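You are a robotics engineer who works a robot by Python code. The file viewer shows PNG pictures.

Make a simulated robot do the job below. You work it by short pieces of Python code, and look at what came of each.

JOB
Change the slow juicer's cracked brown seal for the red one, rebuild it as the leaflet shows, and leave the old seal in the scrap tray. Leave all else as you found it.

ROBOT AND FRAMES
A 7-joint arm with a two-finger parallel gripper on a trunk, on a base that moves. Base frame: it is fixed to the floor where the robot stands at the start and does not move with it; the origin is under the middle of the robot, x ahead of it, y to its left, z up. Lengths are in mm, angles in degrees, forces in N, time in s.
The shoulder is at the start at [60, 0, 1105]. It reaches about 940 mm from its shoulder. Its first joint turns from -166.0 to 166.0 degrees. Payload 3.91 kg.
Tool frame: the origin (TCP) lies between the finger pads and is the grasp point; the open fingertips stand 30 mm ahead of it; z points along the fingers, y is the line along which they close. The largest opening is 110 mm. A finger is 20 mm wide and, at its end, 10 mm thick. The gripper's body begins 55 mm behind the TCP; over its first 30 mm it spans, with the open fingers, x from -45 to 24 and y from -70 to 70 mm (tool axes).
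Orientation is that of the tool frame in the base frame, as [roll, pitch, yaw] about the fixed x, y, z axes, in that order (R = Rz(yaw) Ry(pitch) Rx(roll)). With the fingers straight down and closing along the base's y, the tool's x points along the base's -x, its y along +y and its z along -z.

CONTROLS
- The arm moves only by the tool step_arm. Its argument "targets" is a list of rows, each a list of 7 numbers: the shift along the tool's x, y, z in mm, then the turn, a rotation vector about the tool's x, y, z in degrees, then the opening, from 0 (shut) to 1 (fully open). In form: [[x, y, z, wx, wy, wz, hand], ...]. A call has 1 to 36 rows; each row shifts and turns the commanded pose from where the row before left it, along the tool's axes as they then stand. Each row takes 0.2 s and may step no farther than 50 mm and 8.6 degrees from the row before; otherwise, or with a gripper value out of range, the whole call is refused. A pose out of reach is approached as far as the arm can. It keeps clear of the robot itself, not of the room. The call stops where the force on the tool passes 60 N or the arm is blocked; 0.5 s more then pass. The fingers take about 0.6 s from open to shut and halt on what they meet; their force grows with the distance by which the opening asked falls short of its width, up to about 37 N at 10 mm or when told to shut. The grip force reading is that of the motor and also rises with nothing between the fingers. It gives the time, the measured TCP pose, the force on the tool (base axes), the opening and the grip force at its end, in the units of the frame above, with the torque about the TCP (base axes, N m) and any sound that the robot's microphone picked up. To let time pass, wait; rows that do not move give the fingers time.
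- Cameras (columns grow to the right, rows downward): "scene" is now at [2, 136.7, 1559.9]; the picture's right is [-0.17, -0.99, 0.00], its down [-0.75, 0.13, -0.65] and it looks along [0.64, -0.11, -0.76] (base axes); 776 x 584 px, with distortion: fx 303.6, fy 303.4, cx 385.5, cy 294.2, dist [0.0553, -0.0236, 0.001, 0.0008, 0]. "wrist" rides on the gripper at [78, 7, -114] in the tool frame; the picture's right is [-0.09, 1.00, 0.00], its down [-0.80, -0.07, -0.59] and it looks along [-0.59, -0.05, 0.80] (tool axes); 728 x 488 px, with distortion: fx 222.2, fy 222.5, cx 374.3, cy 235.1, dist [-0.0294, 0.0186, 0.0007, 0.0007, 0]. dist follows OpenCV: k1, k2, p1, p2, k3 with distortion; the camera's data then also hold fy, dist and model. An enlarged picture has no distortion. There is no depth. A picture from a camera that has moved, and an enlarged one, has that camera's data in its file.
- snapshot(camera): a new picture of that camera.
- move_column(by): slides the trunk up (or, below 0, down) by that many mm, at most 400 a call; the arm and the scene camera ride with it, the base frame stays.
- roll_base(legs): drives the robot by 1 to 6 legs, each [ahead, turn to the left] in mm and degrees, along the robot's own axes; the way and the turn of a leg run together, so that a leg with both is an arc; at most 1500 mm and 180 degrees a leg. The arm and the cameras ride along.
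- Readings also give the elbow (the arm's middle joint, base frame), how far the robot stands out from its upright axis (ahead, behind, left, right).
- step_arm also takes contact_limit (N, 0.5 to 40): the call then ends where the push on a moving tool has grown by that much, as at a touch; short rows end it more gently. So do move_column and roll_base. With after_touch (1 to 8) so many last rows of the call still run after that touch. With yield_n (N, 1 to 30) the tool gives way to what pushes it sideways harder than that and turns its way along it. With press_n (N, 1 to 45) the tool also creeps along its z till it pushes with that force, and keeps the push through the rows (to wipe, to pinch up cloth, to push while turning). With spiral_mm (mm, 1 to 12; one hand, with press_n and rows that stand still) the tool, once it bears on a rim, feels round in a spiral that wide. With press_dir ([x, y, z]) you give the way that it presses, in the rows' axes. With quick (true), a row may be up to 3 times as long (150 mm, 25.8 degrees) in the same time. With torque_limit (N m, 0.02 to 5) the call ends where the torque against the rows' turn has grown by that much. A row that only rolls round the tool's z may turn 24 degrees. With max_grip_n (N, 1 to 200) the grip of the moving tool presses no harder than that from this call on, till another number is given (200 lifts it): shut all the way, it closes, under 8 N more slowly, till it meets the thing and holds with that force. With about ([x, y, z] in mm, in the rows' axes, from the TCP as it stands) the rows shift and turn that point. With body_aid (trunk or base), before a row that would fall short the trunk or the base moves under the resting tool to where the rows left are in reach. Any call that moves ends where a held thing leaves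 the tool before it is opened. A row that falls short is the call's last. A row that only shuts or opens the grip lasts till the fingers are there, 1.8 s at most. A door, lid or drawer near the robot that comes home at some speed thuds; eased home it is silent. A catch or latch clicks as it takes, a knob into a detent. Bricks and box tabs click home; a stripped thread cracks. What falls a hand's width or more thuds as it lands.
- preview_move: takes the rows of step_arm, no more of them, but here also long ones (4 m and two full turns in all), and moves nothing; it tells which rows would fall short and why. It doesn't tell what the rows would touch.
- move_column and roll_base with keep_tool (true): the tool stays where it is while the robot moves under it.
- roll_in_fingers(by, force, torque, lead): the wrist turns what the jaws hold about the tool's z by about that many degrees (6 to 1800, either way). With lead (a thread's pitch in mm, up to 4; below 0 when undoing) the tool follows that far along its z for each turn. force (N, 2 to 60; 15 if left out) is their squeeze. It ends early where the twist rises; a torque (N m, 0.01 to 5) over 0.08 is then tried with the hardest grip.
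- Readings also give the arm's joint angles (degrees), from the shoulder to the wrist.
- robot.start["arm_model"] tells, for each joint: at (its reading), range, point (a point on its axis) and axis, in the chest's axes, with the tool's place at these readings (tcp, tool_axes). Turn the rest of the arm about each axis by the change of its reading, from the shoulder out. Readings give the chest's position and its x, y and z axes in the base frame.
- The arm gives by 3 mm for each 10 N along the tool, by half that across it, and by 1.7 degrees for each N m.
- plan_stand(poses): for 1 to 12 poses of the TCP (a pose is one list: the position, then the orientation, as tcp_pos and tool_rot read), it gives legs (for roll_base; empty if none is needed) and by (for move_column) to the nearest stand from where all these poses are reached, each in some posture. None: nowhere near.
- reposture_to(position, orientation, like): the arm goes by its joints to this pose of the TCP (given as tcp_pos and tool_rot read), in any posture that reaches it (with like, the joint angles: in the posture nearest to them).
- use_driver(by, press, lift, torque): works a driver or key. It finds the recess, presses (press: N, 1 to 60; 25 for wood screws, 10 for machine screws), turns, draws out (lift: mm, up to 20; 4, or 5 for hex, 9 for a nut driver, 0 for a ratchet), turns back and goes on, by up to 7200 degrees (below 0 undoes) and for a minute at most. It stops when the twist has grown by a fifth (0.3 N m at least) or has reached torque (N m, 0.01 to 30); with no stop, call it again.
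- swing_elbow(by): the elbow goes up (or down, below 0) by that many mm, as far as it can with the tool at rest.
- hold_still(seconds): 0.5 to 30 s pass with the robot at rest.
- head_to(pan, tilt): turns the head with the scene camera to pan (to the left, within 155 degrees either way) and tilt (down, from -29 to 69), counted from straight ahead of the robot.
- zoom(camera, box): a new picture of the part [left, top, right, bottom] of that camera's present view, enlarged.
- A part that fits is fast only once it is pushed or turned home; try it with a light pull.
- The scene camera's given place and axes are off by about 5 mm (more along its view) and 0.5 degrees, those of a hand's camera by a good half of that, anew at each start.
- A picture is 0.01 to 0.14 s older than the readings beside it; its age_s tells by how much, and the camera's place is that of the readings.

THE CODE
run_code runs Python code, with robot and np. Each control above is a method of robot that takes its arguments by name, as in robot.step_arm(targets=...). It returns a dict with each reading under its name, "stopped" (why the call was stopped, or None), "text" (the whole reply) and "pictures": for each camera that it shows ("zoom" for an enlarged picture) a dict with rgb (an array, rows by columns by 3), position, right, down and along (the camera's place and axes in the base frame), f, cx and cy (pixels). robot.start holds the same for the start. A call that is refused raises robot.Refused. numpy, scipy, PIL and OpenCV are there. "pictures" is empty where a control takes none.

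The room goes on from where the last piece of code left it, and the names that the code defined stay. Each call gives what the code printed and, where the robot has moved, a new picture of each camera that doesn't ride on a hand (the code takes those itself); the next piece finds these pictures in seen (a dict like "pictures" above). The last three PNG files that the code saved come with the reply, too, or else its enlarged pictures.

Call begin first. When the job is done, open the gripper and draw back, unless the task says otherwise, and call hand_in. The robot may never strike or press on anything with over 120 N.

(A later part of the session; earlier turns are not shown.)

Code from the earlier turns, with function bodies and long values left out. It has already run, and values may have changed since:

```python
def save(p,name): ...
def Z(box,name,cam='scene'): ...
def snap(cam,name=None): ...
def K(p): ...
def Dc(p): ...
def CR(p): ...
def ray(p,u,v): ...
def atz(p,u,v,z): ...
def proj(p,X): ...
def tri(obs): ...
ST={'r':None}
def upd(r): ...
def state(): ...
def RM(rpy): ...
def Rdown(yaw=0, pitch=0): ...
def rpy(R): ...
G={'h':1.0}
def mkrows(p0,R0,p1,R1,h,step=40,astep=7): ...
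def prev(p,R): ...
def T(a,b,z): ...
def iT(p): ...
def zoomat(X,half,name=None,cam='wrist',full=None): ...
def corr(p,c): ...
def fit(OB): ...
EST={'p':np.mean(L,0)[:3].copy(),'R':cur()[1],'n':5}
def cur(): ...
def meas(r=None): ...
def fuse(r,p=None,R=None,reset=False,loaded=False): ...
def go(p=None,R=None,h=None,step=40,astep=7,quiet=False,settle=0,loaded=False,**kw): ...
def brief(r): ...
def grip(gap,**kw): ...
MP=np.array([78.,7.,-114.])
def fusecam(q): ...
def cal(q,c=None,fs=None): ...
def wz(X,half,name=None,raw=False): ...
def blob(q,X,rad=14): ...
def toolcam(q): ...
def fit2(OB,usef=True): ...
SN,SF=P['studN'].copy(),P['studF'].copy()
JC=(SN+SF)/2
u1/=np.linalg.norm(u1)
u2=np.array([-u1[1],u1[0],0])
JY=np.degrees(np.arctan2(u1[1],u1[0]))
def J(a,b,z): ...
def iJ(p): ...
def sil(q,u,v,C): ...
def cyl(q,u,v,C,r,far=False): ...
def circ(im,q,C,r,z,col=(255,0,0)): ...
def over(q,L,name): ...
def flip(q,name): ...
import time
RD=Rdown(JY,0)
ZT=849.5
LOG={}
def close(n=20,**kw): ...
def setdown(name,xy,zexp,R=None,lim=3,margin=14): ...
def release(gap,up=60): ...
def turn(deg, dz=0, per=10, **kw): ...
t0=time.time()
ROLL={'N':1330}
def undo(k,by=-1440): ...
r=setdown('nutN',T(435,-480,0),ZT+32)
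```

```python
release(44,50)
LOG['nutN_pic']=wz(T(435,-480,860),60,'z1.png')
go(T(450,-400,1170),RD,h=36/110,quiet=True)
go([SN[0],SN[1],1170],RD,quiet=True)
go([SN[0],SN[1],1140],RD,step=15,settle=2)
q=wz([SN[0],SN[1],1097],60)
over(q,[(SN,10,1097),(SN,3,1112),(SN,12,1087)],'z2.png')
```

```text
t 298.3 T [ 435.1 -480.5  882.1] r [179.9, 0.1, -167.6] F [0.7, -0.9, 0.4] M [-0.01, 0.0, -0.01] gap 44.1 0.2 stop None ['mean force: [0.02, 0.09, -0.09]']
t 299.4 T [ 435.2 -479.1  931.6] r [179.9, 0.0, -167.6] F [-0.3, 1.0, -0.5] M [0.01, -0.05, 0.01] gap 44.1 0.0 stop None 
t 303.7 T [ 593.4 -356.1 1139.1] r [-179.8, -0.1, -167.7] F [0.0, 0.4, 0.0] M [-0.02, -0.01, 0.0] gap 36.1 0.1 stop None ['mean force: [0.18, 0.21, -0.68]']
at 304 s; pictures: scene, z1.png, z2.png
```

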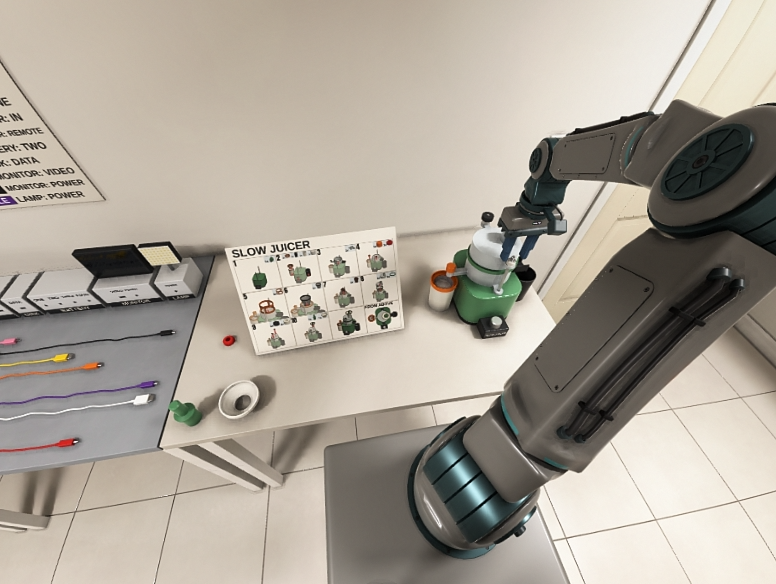

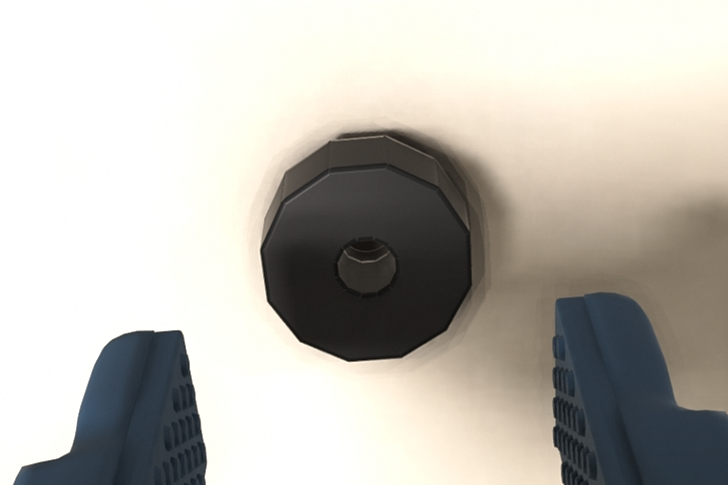

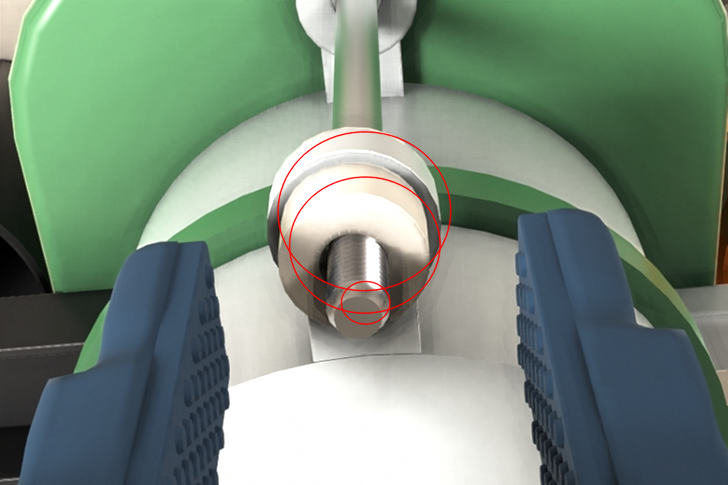

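```python
print(iJ(cur()[0]),iJ(meas()[0]),EST['n'])
print(iJ(atz(q,358,317,1112)),iJ(atz(q,354,264,1097)))
def fusecam(q):
    q=dict(q); p0,R0=cur(); pe=p0+R0@MP; pr=np.array(q['position']); q['rawpos']=pr
    if np.linalg.norm(pe-pr)<5: q['position']=pe
    else: print('camera place differs',pe-pr)
    q['tool']=(p0,R0); return q
for i in range(3):
    go([SN[0],SN[1],1146-3*i],RD,settle=2,quiet=True)
    q=wz([SN[0],SN[1],1097],60); print(iJ(cur()[0]),iJ(meas()[0]),iJ(q['rawpos']-cur()[1]@MP),ST['r']['tool_rot'])
over(q,[(SN,10,1097),(SN,3,1112),(SN,12,1087)],'z2.png')
q2=wz(SF,60); over(q2,[(SF,16,1113.3),(SF,3,1112)],'z1.png')
```

```text
[ -82.69    0.09 1139.85] [ -82.54    0.56 1139.1 ] 6
[ -80.78   -1.07 1112.  ] [ -80.34   -1.61 1097.  ]
[ -82.58    0.12 1145.6 ] [ -81.89    0.72 1143.6 ] [ -81.48    1.55 1144.75] [-179.9, -0.1, -167.7]
[ -82.6     0.11 1143.  ] [ -82.01    0.65 1143.  ] [ -82.14    0.35 1143.36] [-179.8, -0.1, -167.6]
[ -82.62    0.06 1140.08] [ -82.07    0.35 1140.5 ] [ -83.83    1.03 1139.86] [-179.8, -0.1, -167.6]
at 306 s; pictures: scene, z2.png, z1.png
```

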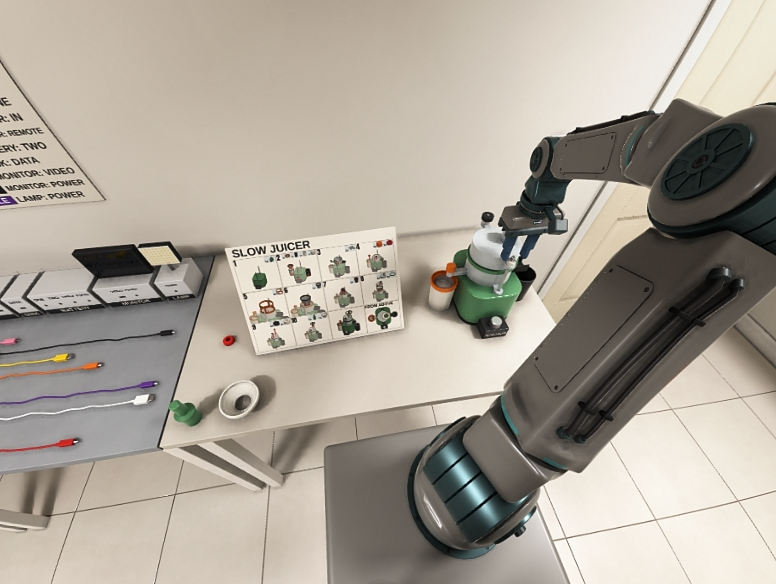

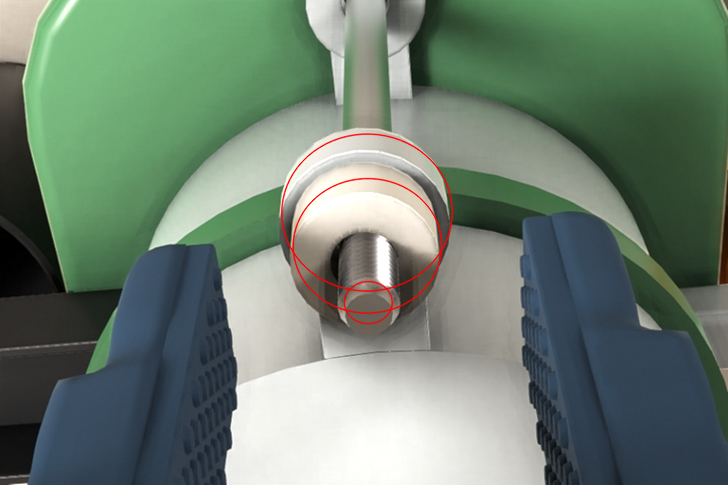

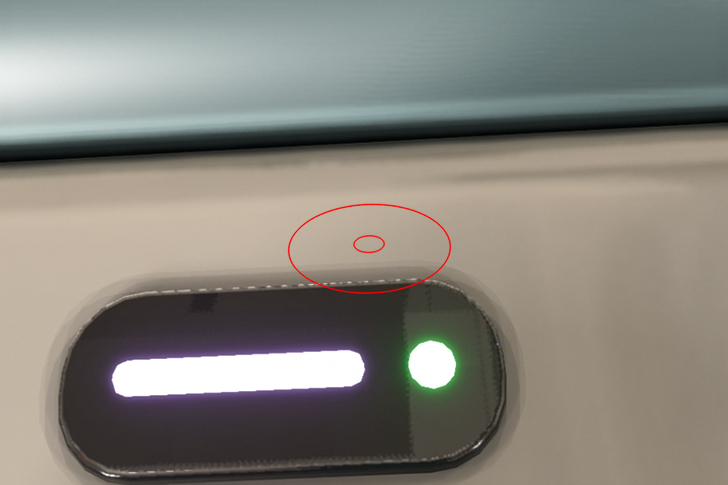

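```python
X=atz(q,370,313,1112); print(iJ(X))
go([X[0],X[1],1119.5],RD,step=6,settle=1,contact_limit=5)
close(12)
LOG['spN_grip']=cur()
LOG['spN_pic']=wz(cur()[0]-[0,0,22],60,'z1.png')
go(cur()[0]+[0,0,32],step=4,contact_limit=8,loaded=True)
q=wz(cur()[0]-[0,0,22],60,'z2.png')
```

```text
[ -81.18    0.13 1112.  ]
t 307.1 T [ 595.5 -356.6 1119. ] r [-179.9, -0.1, -167.6] F [-0.1, 0.4, -0.7] M [0.02, -0.01, -0.03] gap 36.1 0.0 stop None 
t 309.1 T [ 595.7 -356.8 1119.4] r [-179.9, -0.1, -167.7] F [0.6, -0.7, 0.1] M [-0.01, -0.02, -0.01] gap 19.3 10.9 stop None ['mean force: [0.13, 0.14, 0.09]']
t 311.2 T [ 595.6 -356.  1150.2] r [-179.9, -0.1, -167.7] F [0.6, 0.1, 0.5] M [-0.01, 0.06, 0.02] gap 19.3 10.5 stop None
at 311 s; pictures: scene, z1.png, z2.png
```

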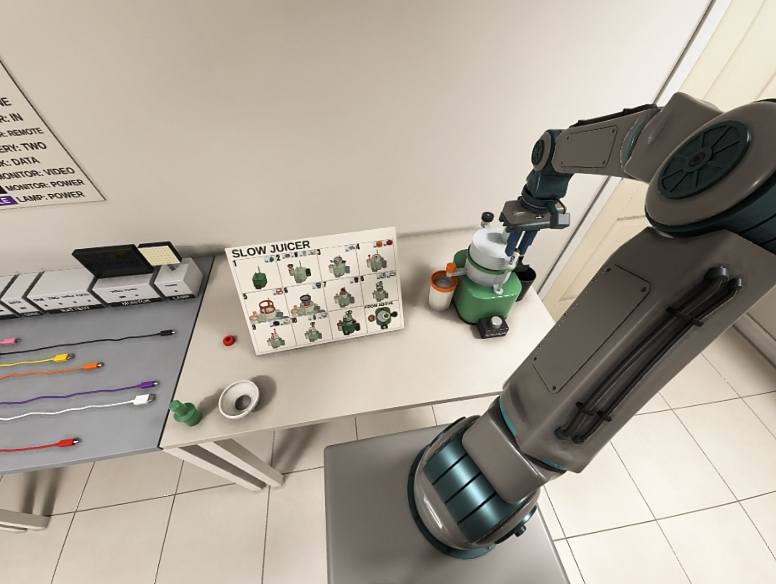

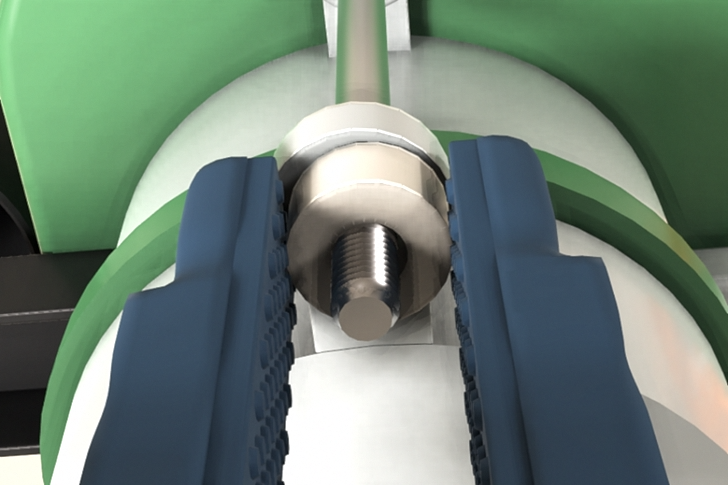

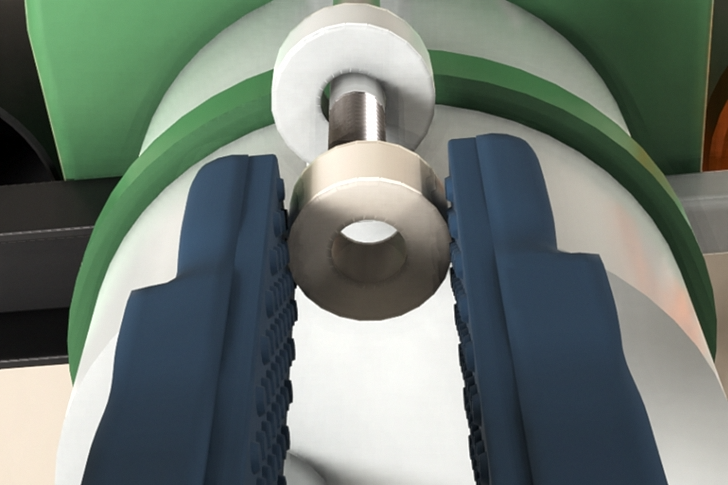

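```python
go(cur()[0]+[0,0,20],quiet=True)
r=setdown('spN',T(435,-415,0),ZT+32)
if r['stopped']: release(34,50)
q=wz(T(435,-415,860),60,'z1.png')
go(T(450,-380,1200),RD,h=46/110,quiet=True)
go([SF[0],SF[1],1200],RD,quiet=True)
go([SF[0],SF[1],1150],RD,step=15,settle=2)
q=wz(SF,60); NF0=q
over(q,[(SF,16,1113.3),(SF,3,1112)],'z2.png')
print(ST['r']['joint angles'])
```

```text
touch [ 436.78 -415.41  881.3 ] [0.1, 0.5, 0.7] 19.3
t 318.9 T [ 436.8 -415.5  881.1] r [179.9, 0.1, -167.6] F [-0.6, 0.3, 0.4] M [-0.04, 0.0, 0.0] gap 34.1 0.0 stop None ['mean force: [-0.35, 0.12, 0.07]']
t 320.0 T [ 437.8 -413.7  930.4] r [179.9, 0.1, -167.6] F [0.0, 0.9, 0.0] M [0.01, 0.05, 0.04] gap 34.1 0.1 stop None 
t 325.4 T [ 758.  -359.9 1149.3] r [179.9, 0.1, -167.6] F [0.2, -1.1, 0.3] M [-0.01, 0.03, -0.01] gap 46.4 0.1 stop None ['mean force: [-0.05, -0.35, -0.43]']
[44.2, 49.4, 42.1, 61.2, -31.0, 79.6, -6.6]
at 325 s; pictures: scene, z1.png, z2.png
```

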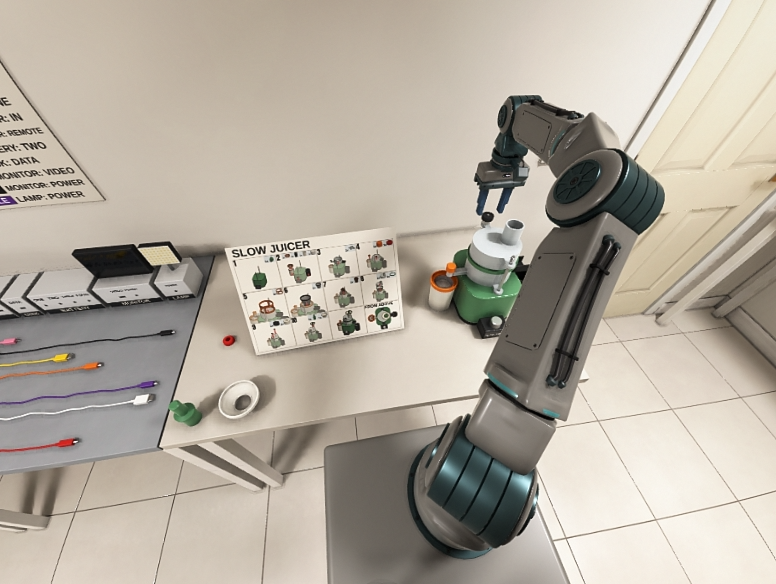

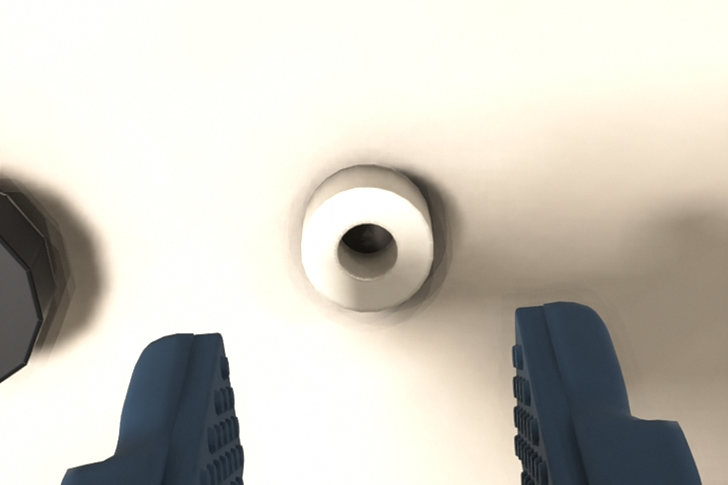

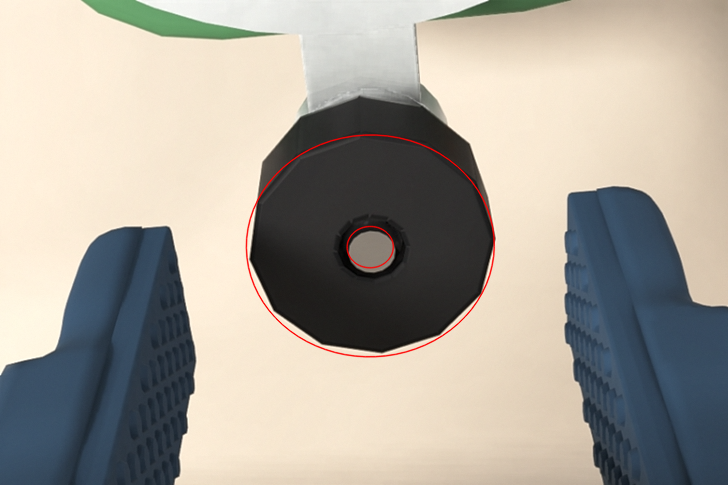

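```python
X=atz(q,371.5,251,1112); print(iJ(X))
go([X[0],X[1],1150],Rdown(JY-45),quiet=True)
go([X[0],X[1],1128.5],step=10,settle=1)
close(35)
turn(-30,dz=-0.1,per=5,torque_limit=1.0)
turn(-30,dz=-0.1,per=10,torque_limit=1.0)
ROLL['F']=60
release(42,0)
q=wz(SF,60,'z1.png')
r=undo('F')
b=wz(cur()[0]-[0,0,16],60,'z2.png')
```

```text
[  83.35    0.16 1112.  ]
t 328.4 T [ 760.  -359.3 1126.7] r [-180.0, 0.1, 147.5] F [1.3, -0.1, -0.2] M [0.03, 0.02, 0.02] gap 46.4 0.0 stop None 
t 329.4 T [ 759.4 -361.2 1128.3] r [-179.8, 0.0, 147.4] F [-2.4, -1.6, 0.4] M [-0.06, 0.05, 0.02] gap 30.0 37.1 stop None ['mean force: [-0.97, -1.11, 0.21]']
t 331.1 T [ 759.7 -360.1 1126.3] r [-179.7, -0.1, 177.6] F [-1.3, -2.1, 0.1] M [-0.01, -0.03, -0.04] gap 30.0 36.7 stop None ['mean force: [-0.7, -2.15, -0.07]']
t 332.4 T [ 759.8 -359.  1127.5] r [-179.8, 0.0, -152.7] F [-1.4, -0.1, -0.1] M [0.02, 0.0, 0.02] gap 30.0 37.1 stop None ['mean force: [-1.57, -0.51, 0.17]']
t 333.3 T [ 760.2 -359.  1127.7] r [-179.8, 0.0, -152.7] F [0.7, 0.0, -0.9] M [-0.01, -0.02, -0.04] gap 42.0 0.0 stop None ['mean force: [-0.38, -0.02, -0.4]']
t 394.8 T [ 757.  -360.  1130.8] r [-179.9, -0.2, -12.3] F [-1.1, 0.3, -0.6] M [-0.03, 0.01, 0.03] gap 47.2 0.1 stop None ['mean force: [-0.12, 0.07, -0.02]', 'fingers rolled: -860.0', 'strokes: 6']
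{'N': 1510.0, 'F': 920.0} [472.2, -193.0, 1385.1]
at 395 s; pictures: scene, z1.png, z2.png
```

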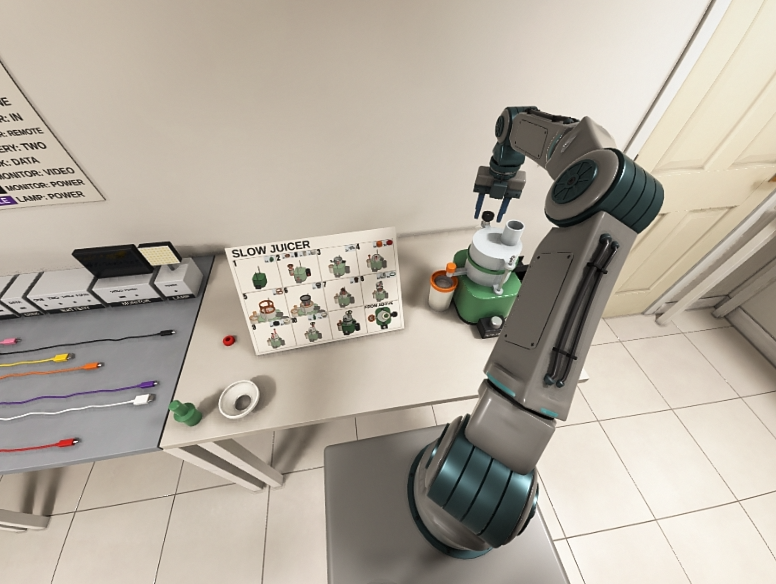

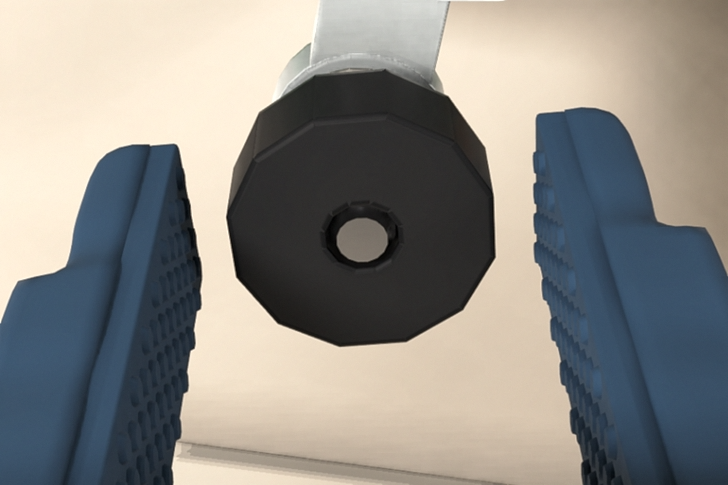

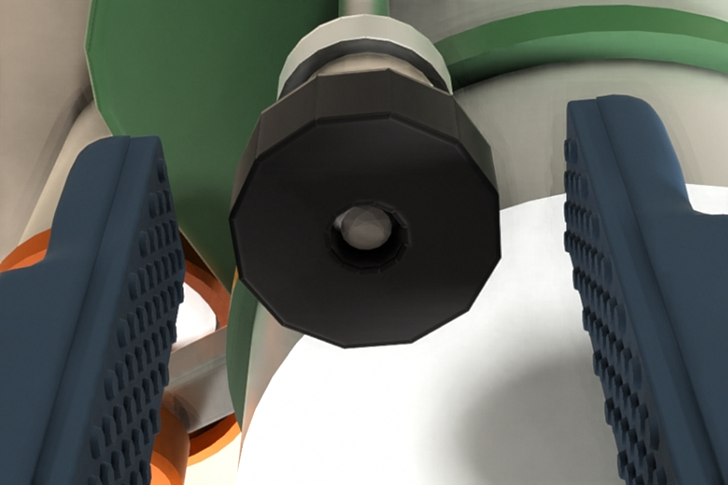

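```python
r=undo('F')
b=wz(cur()[0]-[0,0,16],60,'z2.png')
print(r['joint angles'])
```

```text
t 437.3 T [ 758.  -359.  1137.7] r [-179.9, 0.2, -21.9] F [0.1, -0.2, -0.4] M [0.03, -0.04, 0.02] gap 30.5 13.9 stop it has come off its thread and is still held ['fingers rolled: -530.0', 'strokes: 4', 'stopped: it has come off its thread and is still held']
{'N': 1510.0, 'F': 1450.0} [471.0, -172.0, 1393.9]
[39.8, 47.4, 31.4, 62.3, -23.1, 76.1, -156.0]
at 437 s; pictures: scene, z2.png
```

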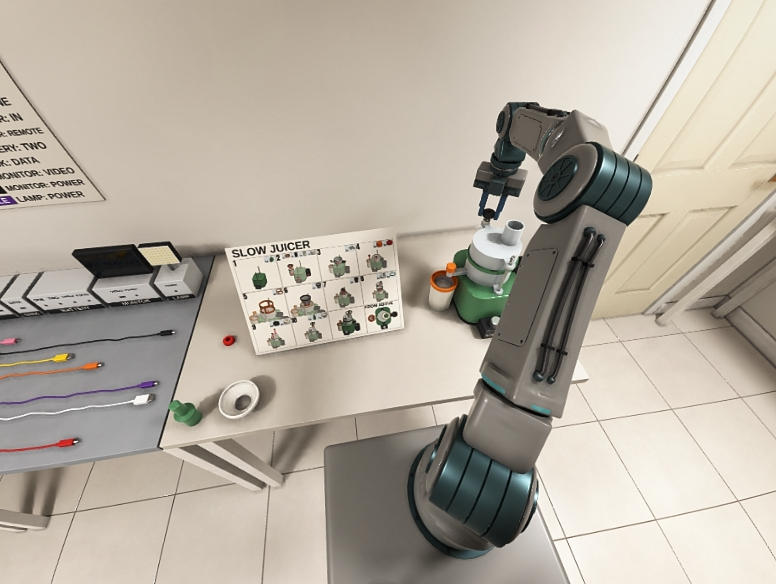

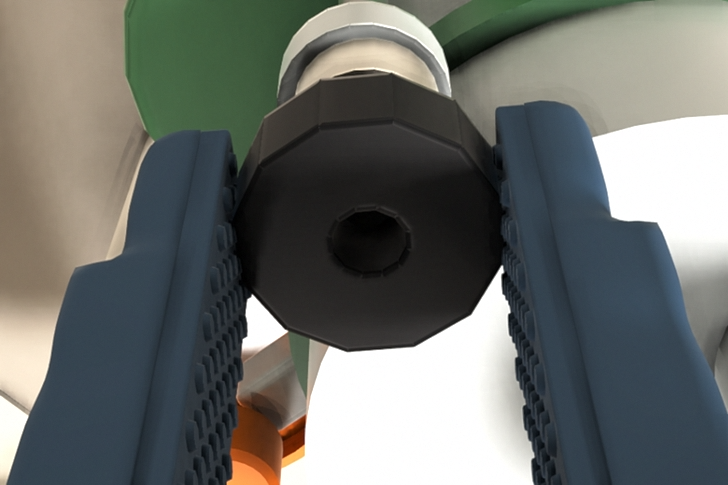

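```python
go(cur()[0]+[0,0,22],step=4,contact_limit=8,loaded=True)
go(cur()[0]+[0,0,50],quiet=True)
go(T(600,-330,1210),Rdown(JY+70),quiet=True)
go(T(435,-345,1170),RD)
r=setdown('nutF',T(435,-345,0),ZT+32)
if r['stopped']: release(44,50)
LOG['nutF_pic']=wz(T(435,-345,860),60,'z1.png')
go(T(450,-340,1200),RD,h=36/110,quiet=True)
go([SF[0],SF[1],1200],RD,quiet=True)
go([SF[0],SF[1],1146],RD,step=15,settle=1,quiet=True)
go([SF[0],SF[1],1140],RD,step=3,settle=2)
q=wz([SF[0],SF[1],1097],60)
over(q,[(SF,10,1097),(SF,3,1112),(SF,12,1087)],'z2.png')
```

```text
t 438.9 T [ 758.3 -359.9 1159.7] r [-179.9, 0.2, -21.9] F [0.0, 0.0, -0.7] M [0.0, 0.0, 0.04] gap 30.0 36.2 stop None 
t 445.0 T [ 435.8 -344.2 1170.6] r [-179.9, 0.3, -167.7] F [-0.3, 0.2, -1.4] M [0.0, 0.0, 0.0] gap 30.0 35.4 stop None 
touch [ 434.15 -345.16  881.3 ] [-1.2, 0.6, 1.1] 30.0
t 450.9 T [ 434.1 -345.3  881.2] r [-180.0, 0.0, -167.7] F [-0.2, 0.6, 0.7] M [0.02, 0.01, 0.01] gap 43.9 0.0 stop None ['mean force: [0.34, -0.25, -0.04]']
t 452.0 T [ 434.7 -344.   932.7] r [-180.0, 0.0, -167.7] F [-0.3, 0.0, -0.3] M [-0.01, 0.04, 0.03] gap 43.9 0.1 stop None 
t 458.3 T [ 759.4 -358.9 1139.9] r [179.9, -0.2, -167.6] F [-0.1, -0.3, 0.0] M [0.01, 0.02, -0.03] gap 35.9 0.1 stop None ['mean force: [-0.13, 0.1, 0.14]']
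at 458 s; pictures: scene, z1.png, z2.png
```

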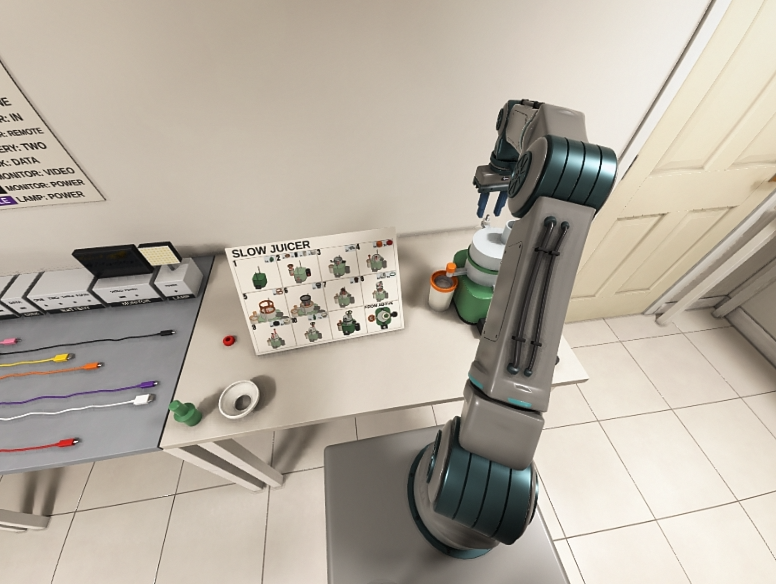

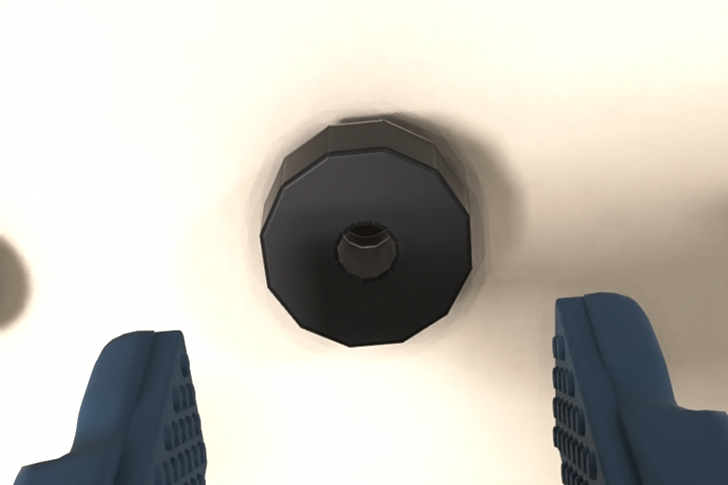

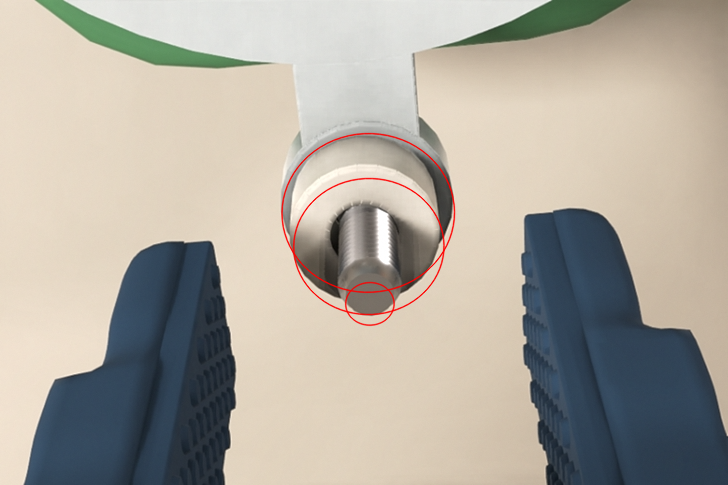

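```python
X=atz(q,370,296,1112); print(iJ(X))
go([X[0],X[1],1119.5],RD,step=6,settle=1,contact_limit=5)
close(12)
LOG['spF_grip']=cur()
LOG['spF_pic']=wz(cur()[0]-[0,0,22],60,'z1.png')
go(cur()[0]+[0,0,32],step=4,contact_limit=8,loaded=True)
if ST['r']['finger_gap']>15:
    go(cur()[0]+[0,0,55],quiet=True)
    r=setdown('spF',T(435,-280,0),ZT+32)
    if r['stopped']: release(34,50)
    q=wz(T(435,-280,860),60,'z2.png')
```

```text
[  81.68    0.17 1112.  ]
t 459.5 T [ 759.4 -359.2 1119.6] r [179.9, -0.1, -167.6] F [0.2, -0.7, 0.1] M [-0.01, 0.03, 0.02] gap 35.9 0.1 stop None 
t 461.5 T [ 759.1 -358.7 1119.6] r [179.9, 0.1, -167.2] F [0.8, 0.5, -0.3] M [-0.01, -0.04, 0.02] gap 19.4 10.7 stop None ['mean force: [-0.15, -0.09, -0.09]']
t 463.7 T [ 757.  -359.6 1153.1] r [179.9, 0.2, -167.2] F [-0.3, 0.0, 0.9] M [0.03, 0.0, -0.05] gap 19.4 10.7 stop None 
touch [ 434.62 -280.97  883.9 ] [0.0, 1.1, 0.4] 19.4
t 472.4 T [ 436.2 -282.1  883.2] r [-179.7, -0.1, -167.7] F [-0.6, -0.8, 0.3] M [-0.01, 0.03, 0.01] gap 34.5 0.1 stop None ['mean force: [0.06, -0.32, 0.16]']
t 473.5 T [ 435.4 -280.7  933.4] r [-179.7, -0.1, -167.7] F [-0.7, -0.1, 0.3] M [0.01, 0.03, 0.03] gap 34.5 0.0 stop None
at 474 s; pictures: scene, z1.png, z2.png
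```

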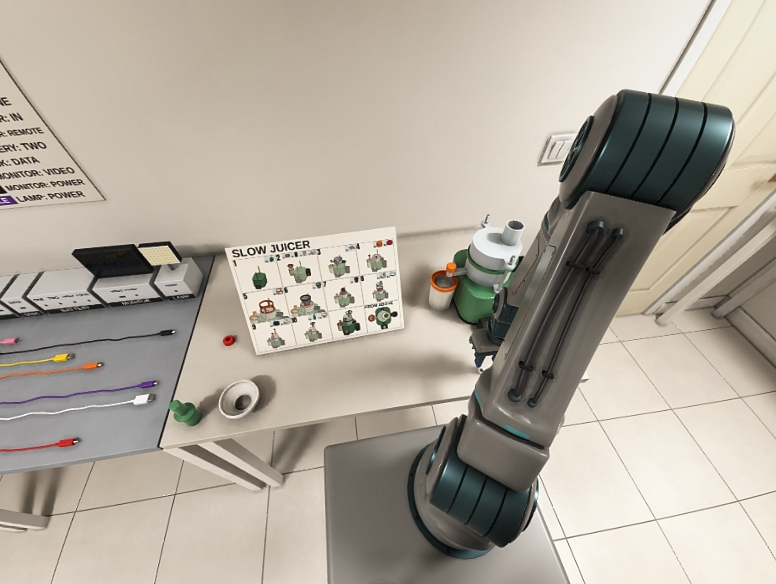

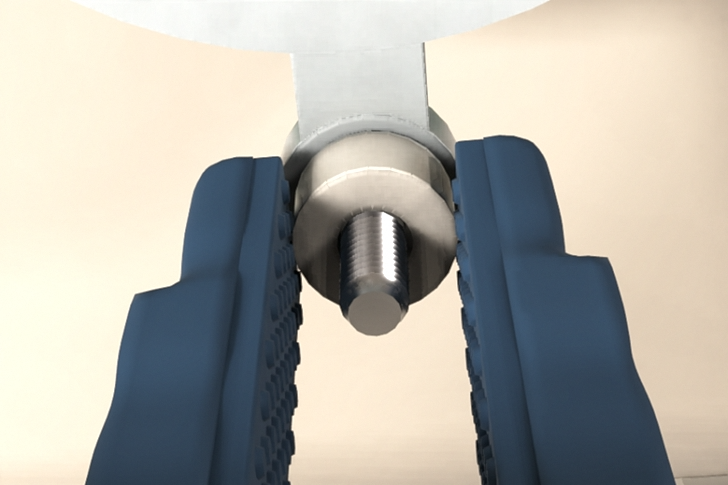

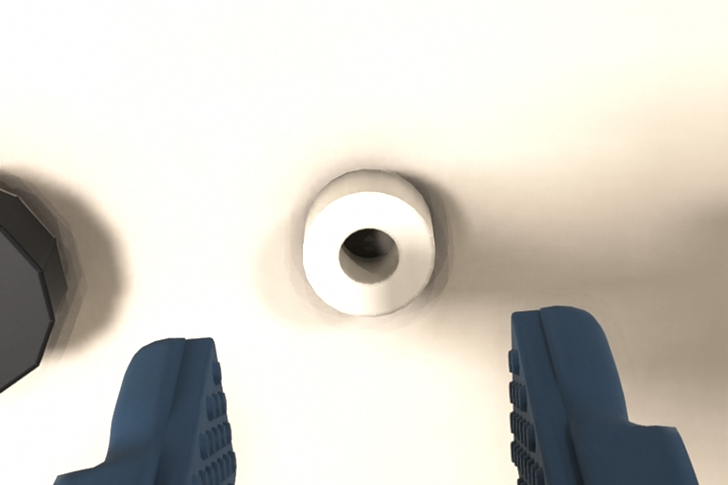

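```python
SN=J(-81.4,0.1,1112); SF=J(81.8,0.1,1112)
RL=Rdown(JY-90)
go(T(450,-280,1210),RD,h=62/110,quiet=True)
go(J(0.3,-32.3,1210),RL,quiet=True)
go(J(0.3,-32.3,1176),RL,step=15,settle=1,quiet=True)
go(J(0.3,-32.3,1172),RL,step=3,settle=2)
q=wz(J(0,-20,1100),125)
over(q,[(J(0.3,-32.3,0),22,1135),(SN,3,1112),(SF,3,1112),(JC,62.5,1088)],'z2.png')
print(ST['r']['joint angles'])
```

```text
t 480.3 T [ 676.1 -390.3 1172.1] r [179.7, 0.0, 102.5] F [0.3, 0.1, -0.7] M [0.03, 0.0, 0.0] gap 62.4 0.1 stop None ['mean force: [0.11, -0.13, -0.22]']
[32.2, 32.4, 2.9, 77.5, -1.5, 69.8, 61.6]
at 480 s; pictures: scene, z2.png
```

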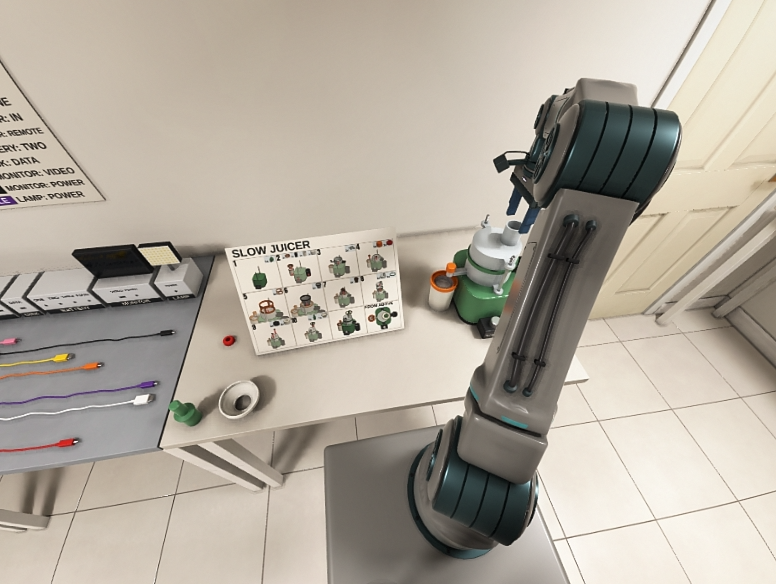

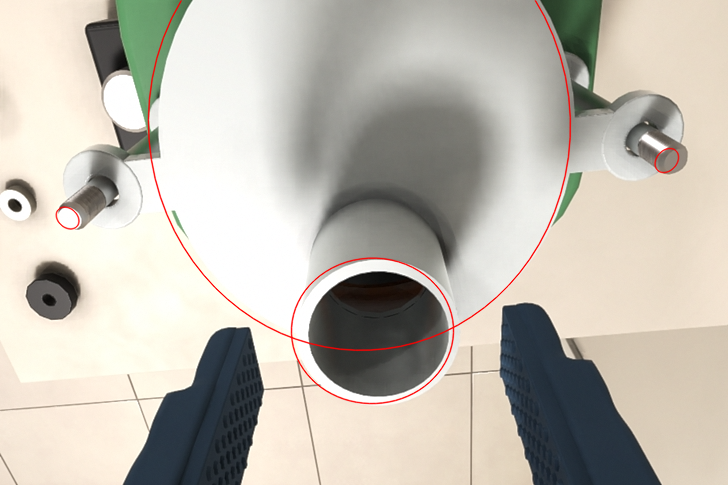

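```python
print(iJ(atz(q,68,218,1112)),iJ(atz(q,672,160,1112)))
def fitcirc(q,pts,z):
    X=np.array([atz(q,u,v,z)[:2] for u,v in pts]); A=np.c_[2*X,np.ones(len(X))]; s=np.linalg.lstsq(A,(X**2).sum(1),rcond=None)[0]
    r=np.sqrt(s[2]+s[:2]@s[:2]); return np.array([s[0],s[1],z]),r
C,r_=fitcirc(q,[(309,335),(448,333),(378,271),(378,396)],1135); print(iJ(C),r_)
go([C[0],C[1],1126],RL,step=8,settle=1,contact_limit=6)
close(35)
LOG['lid_grip']=cur()
LOG['lid_pic0']=wz(cur()[0]+u2*25-[0,0,30],140,'z1.png')
go(cur()[0]+[0,0,15],step=3,contact_limit=12,loaded=True)
LOG['lid_pic1']=wz(cur()[0]+u2*25-[0,0,30],140,'z2.png')
```

```text
[ -81.22   -0.01 1112.  ] [  83.32   -0.02 1112.  ]
[   2.01  -33.   1135.  ] 18.96117589398887
t 482.6 T [ 678.5 -389.7 1125.7] r [-179.9, 0.0, 102.6] F [-1.6, 1.1, 0.4] M [-0.03, -0.01, 0.0] gap 62.4 0.1 stop None 
t 483.6 T [ 676.4 -391.  1124.9] r [-179.9, 0.0, 102.6] F [-2.1, -0.1, 0.2] M [0.02, 0.2, 0.01] gap 43.6 37.0 stop None ['mean force: [-1.47, 0.12, 0.09]']
t 485.0 T [ 676.8 -391.7 1139.7] r [-179.5, 0.0, 102.6] F [-2.9, 0.3, -2.1] M [-0.03, 0.1, -0.01] gap 43.6 37.3 stop None
at 485 s; pictures: scene, z1.png, z2.png
```

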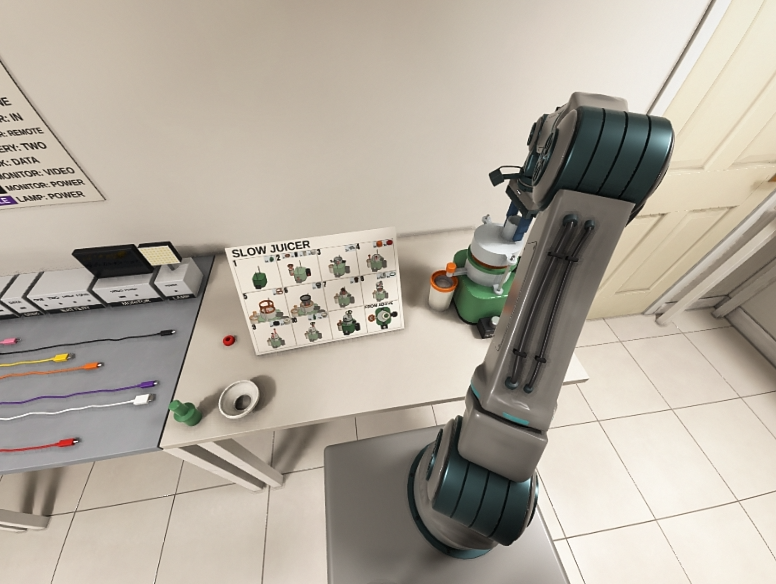

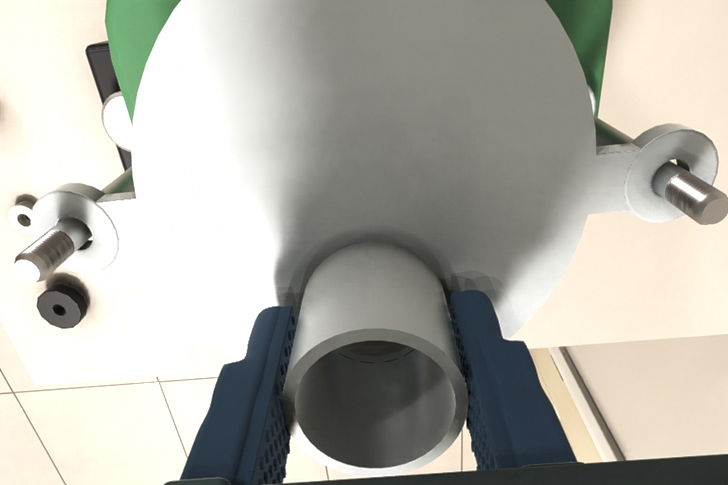

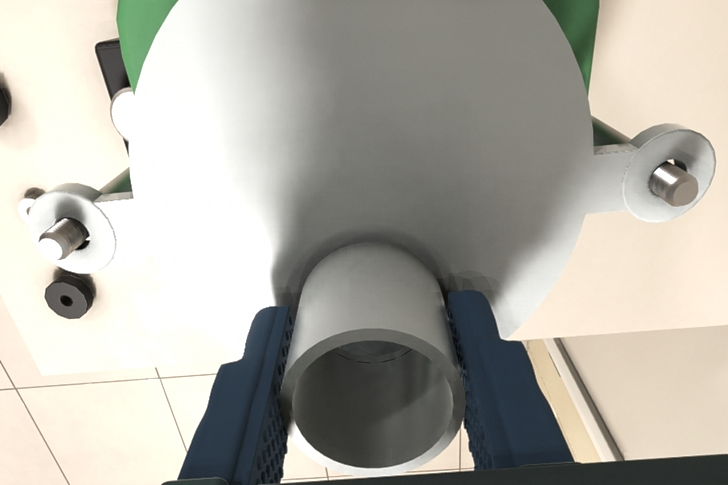

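```python
go(cur()[0]+[0,0,10]-0.6*u1,step=3,contact_limit=10,loaded=True,settle=2)
LOG['lid_pic2']=wz(cur()[0]+u2*25-[0,0,30],140,'z1.png'); LOG['lid_p2']=cur()
go(cur()[0]+[0,0,12],step=3,contact_limit=10,loaded=True,settle=2)
LOG['lid_pic3']=wz(cur()[0]+u2*25-[0,0,30],140,'z2.png'); LOG['lid_p3']=cur()
go(cur()[0]+[0,0,50],step=6,contact_limit=10,settle=2)
```

```text
t 486.4 T [ 677.  -391.3 1150.9] r [-179.9, 0.0, 102.6] F [0.3, 0.8, -1.6] M [-0.01, 0.01, -0.01] gap 43.6 36.6 stop None ['mean force: [-0.6, 0.04, -1.2]']
t 487.8 T [ 677.3 -390.6 1163.4] r [-179.9, 0.1, 102.6] F [-0.3, -1.0, -1.2] M [-0.03, -0.01, 0.0] gap 43.6 36.7 stop None ['mean force: [0.04, 0.59, -1.65]']
t 490.4 T [ 678.7 -391.3 1213.8] r [-179.9, 0.1, 102.6] F [0.1, 0.6, -1.5] M [-0.04, 0.01, 0.02] gap 43.6 36.7 stop None ['mean force: [-0.16, -0.2, -1.55]']
at 490 s; pictures: scene, z1.png, z2.png
```

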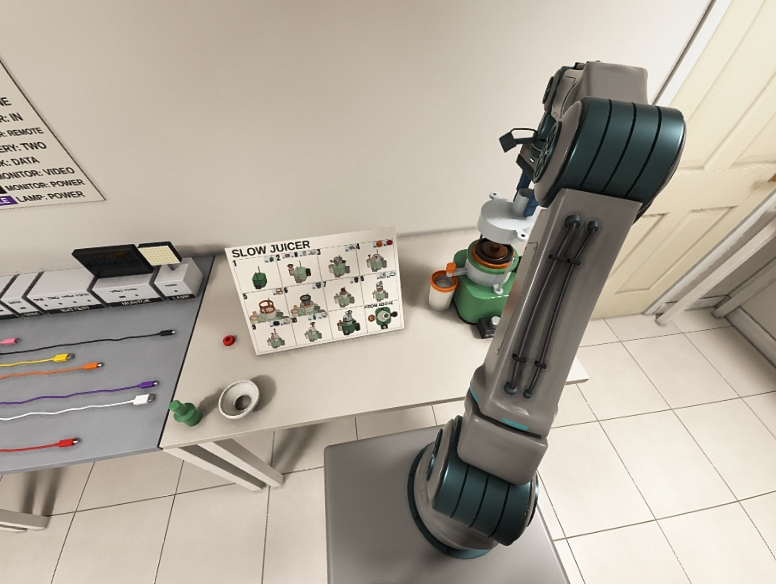

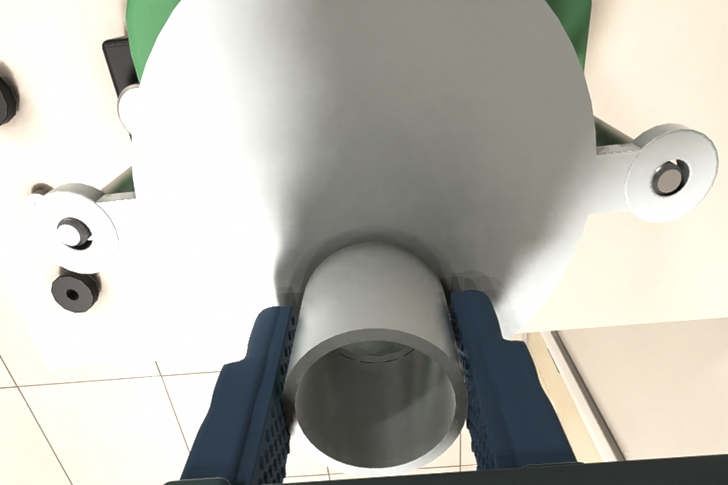

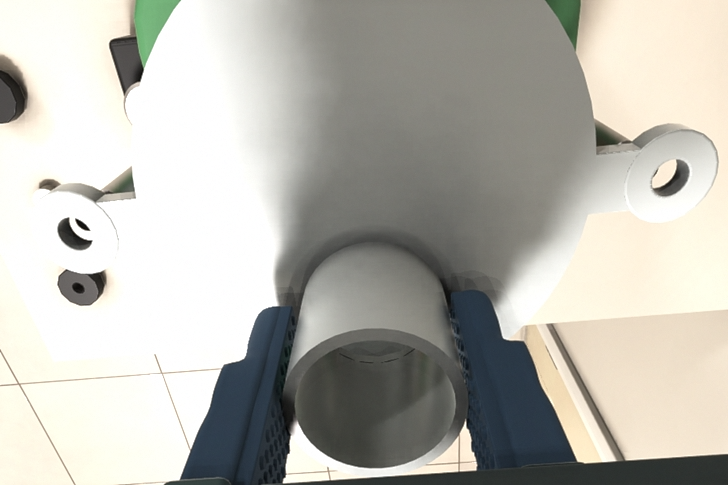

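```python
go(cur()[0]+[0,0,15],quiet=True)
go(T(520,-200,1228),Rdown(JY-60),quiet=True)
go(T(505,150,1150),RD,quiet=True)
r=setdown('lid',T(505,150,0),ZT+80,margin=22)
LOG['lid_pic4']=wz(cur()[0]-u1*25-[0,0,30],140,'z1.png')
```

```text
touch [505.42 151.39 932.5 ] [0.0, 0.5, -1.7] 43.6
at 500 s; pictures: scene, z1.png
```

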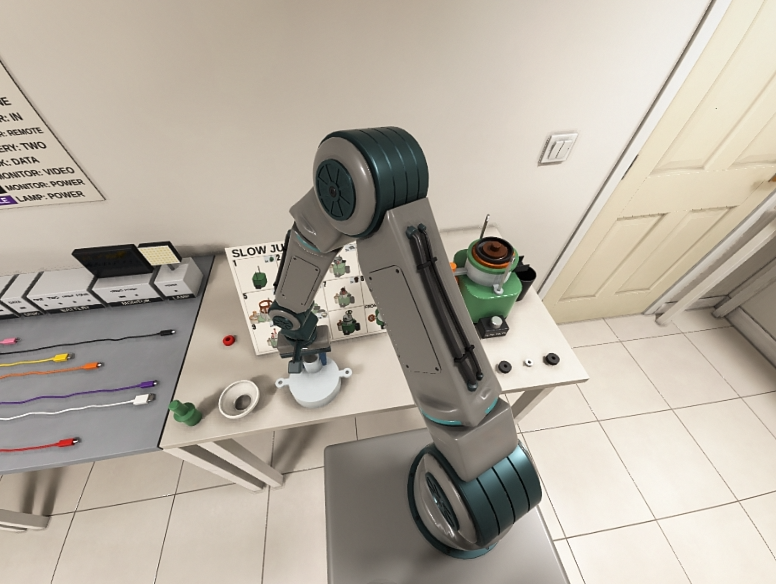

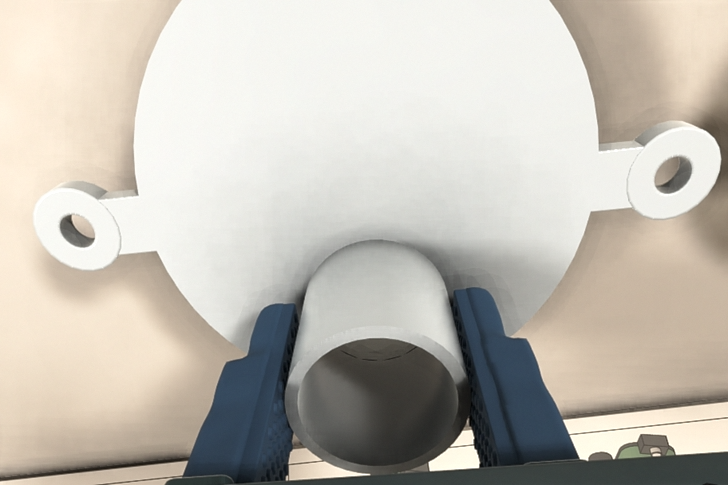

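```python
go(cur()[0]-[0,0,0.6],loaded=True,settle=2)
release(62,75)
go(T(500,100,1200),RD,h=1,quiet=True)
go(J(30,0,1210),RD,quiet=True)
go(J(30,0,1190),RD,settle=2)
A1=wz(J(0,0,1060),100,'z1.png')
go(J(-170,-30,1200),RD,quiet=True)
go(J(-165,-60,1090),Rdown(JY+22,48),settle=2)
A2=wz(J(0,0,1055),90,'z2.png')
```

```text
t 501.0 T [505.6 151.3 932.1] r [-179.8, -0.1, -167.4] F [-0.5, -0.9, -0.1] M [-0.06, -0.07, 0.01] gap 43.6 37.2 stop None ['mean force: [-0.22, -0.11, -0.93]']
t 502.0 T [505.5 150.9 932. ] r [179.9, 0.0, -167.6] F [0.9, 0.0, -0.4] M [-0.02, -0.04, -0.02] gap 61.4 0.0 stop None ['mean force: [-0.13, 0.01, 0.02]']
t 503.5 T [ 501.7  151.4 1005.8] r [179.9, 0.0, -167.6] F [0.4, -0.5, 0.1] M [-0.05, 0.0, -0.01] gap 61.4 0.1 stop None 
t 508.9 T [ 704.9 -359.3 1189.4] r [179.9, 0.1, -167.7] F [0.3, 0.2, 0.1] M [-0.04, 0.01, 0.04] gap 110.1 0.0 stop None ['mean force: [-0.15, 0.12, -0.65]']
t 512.7 T [ 513.2 -413.9 1093. ] r [-179.3, 47.7, -145.1] F [0.3, 0.3, 0.8] M [-0.05, -0.03, -0.02] gap 110.1 0.1 stop None ['mean force: [0.49, -0.37, -0.09]']
at 513 s; pictures: scene, z1.png, z2.png
```

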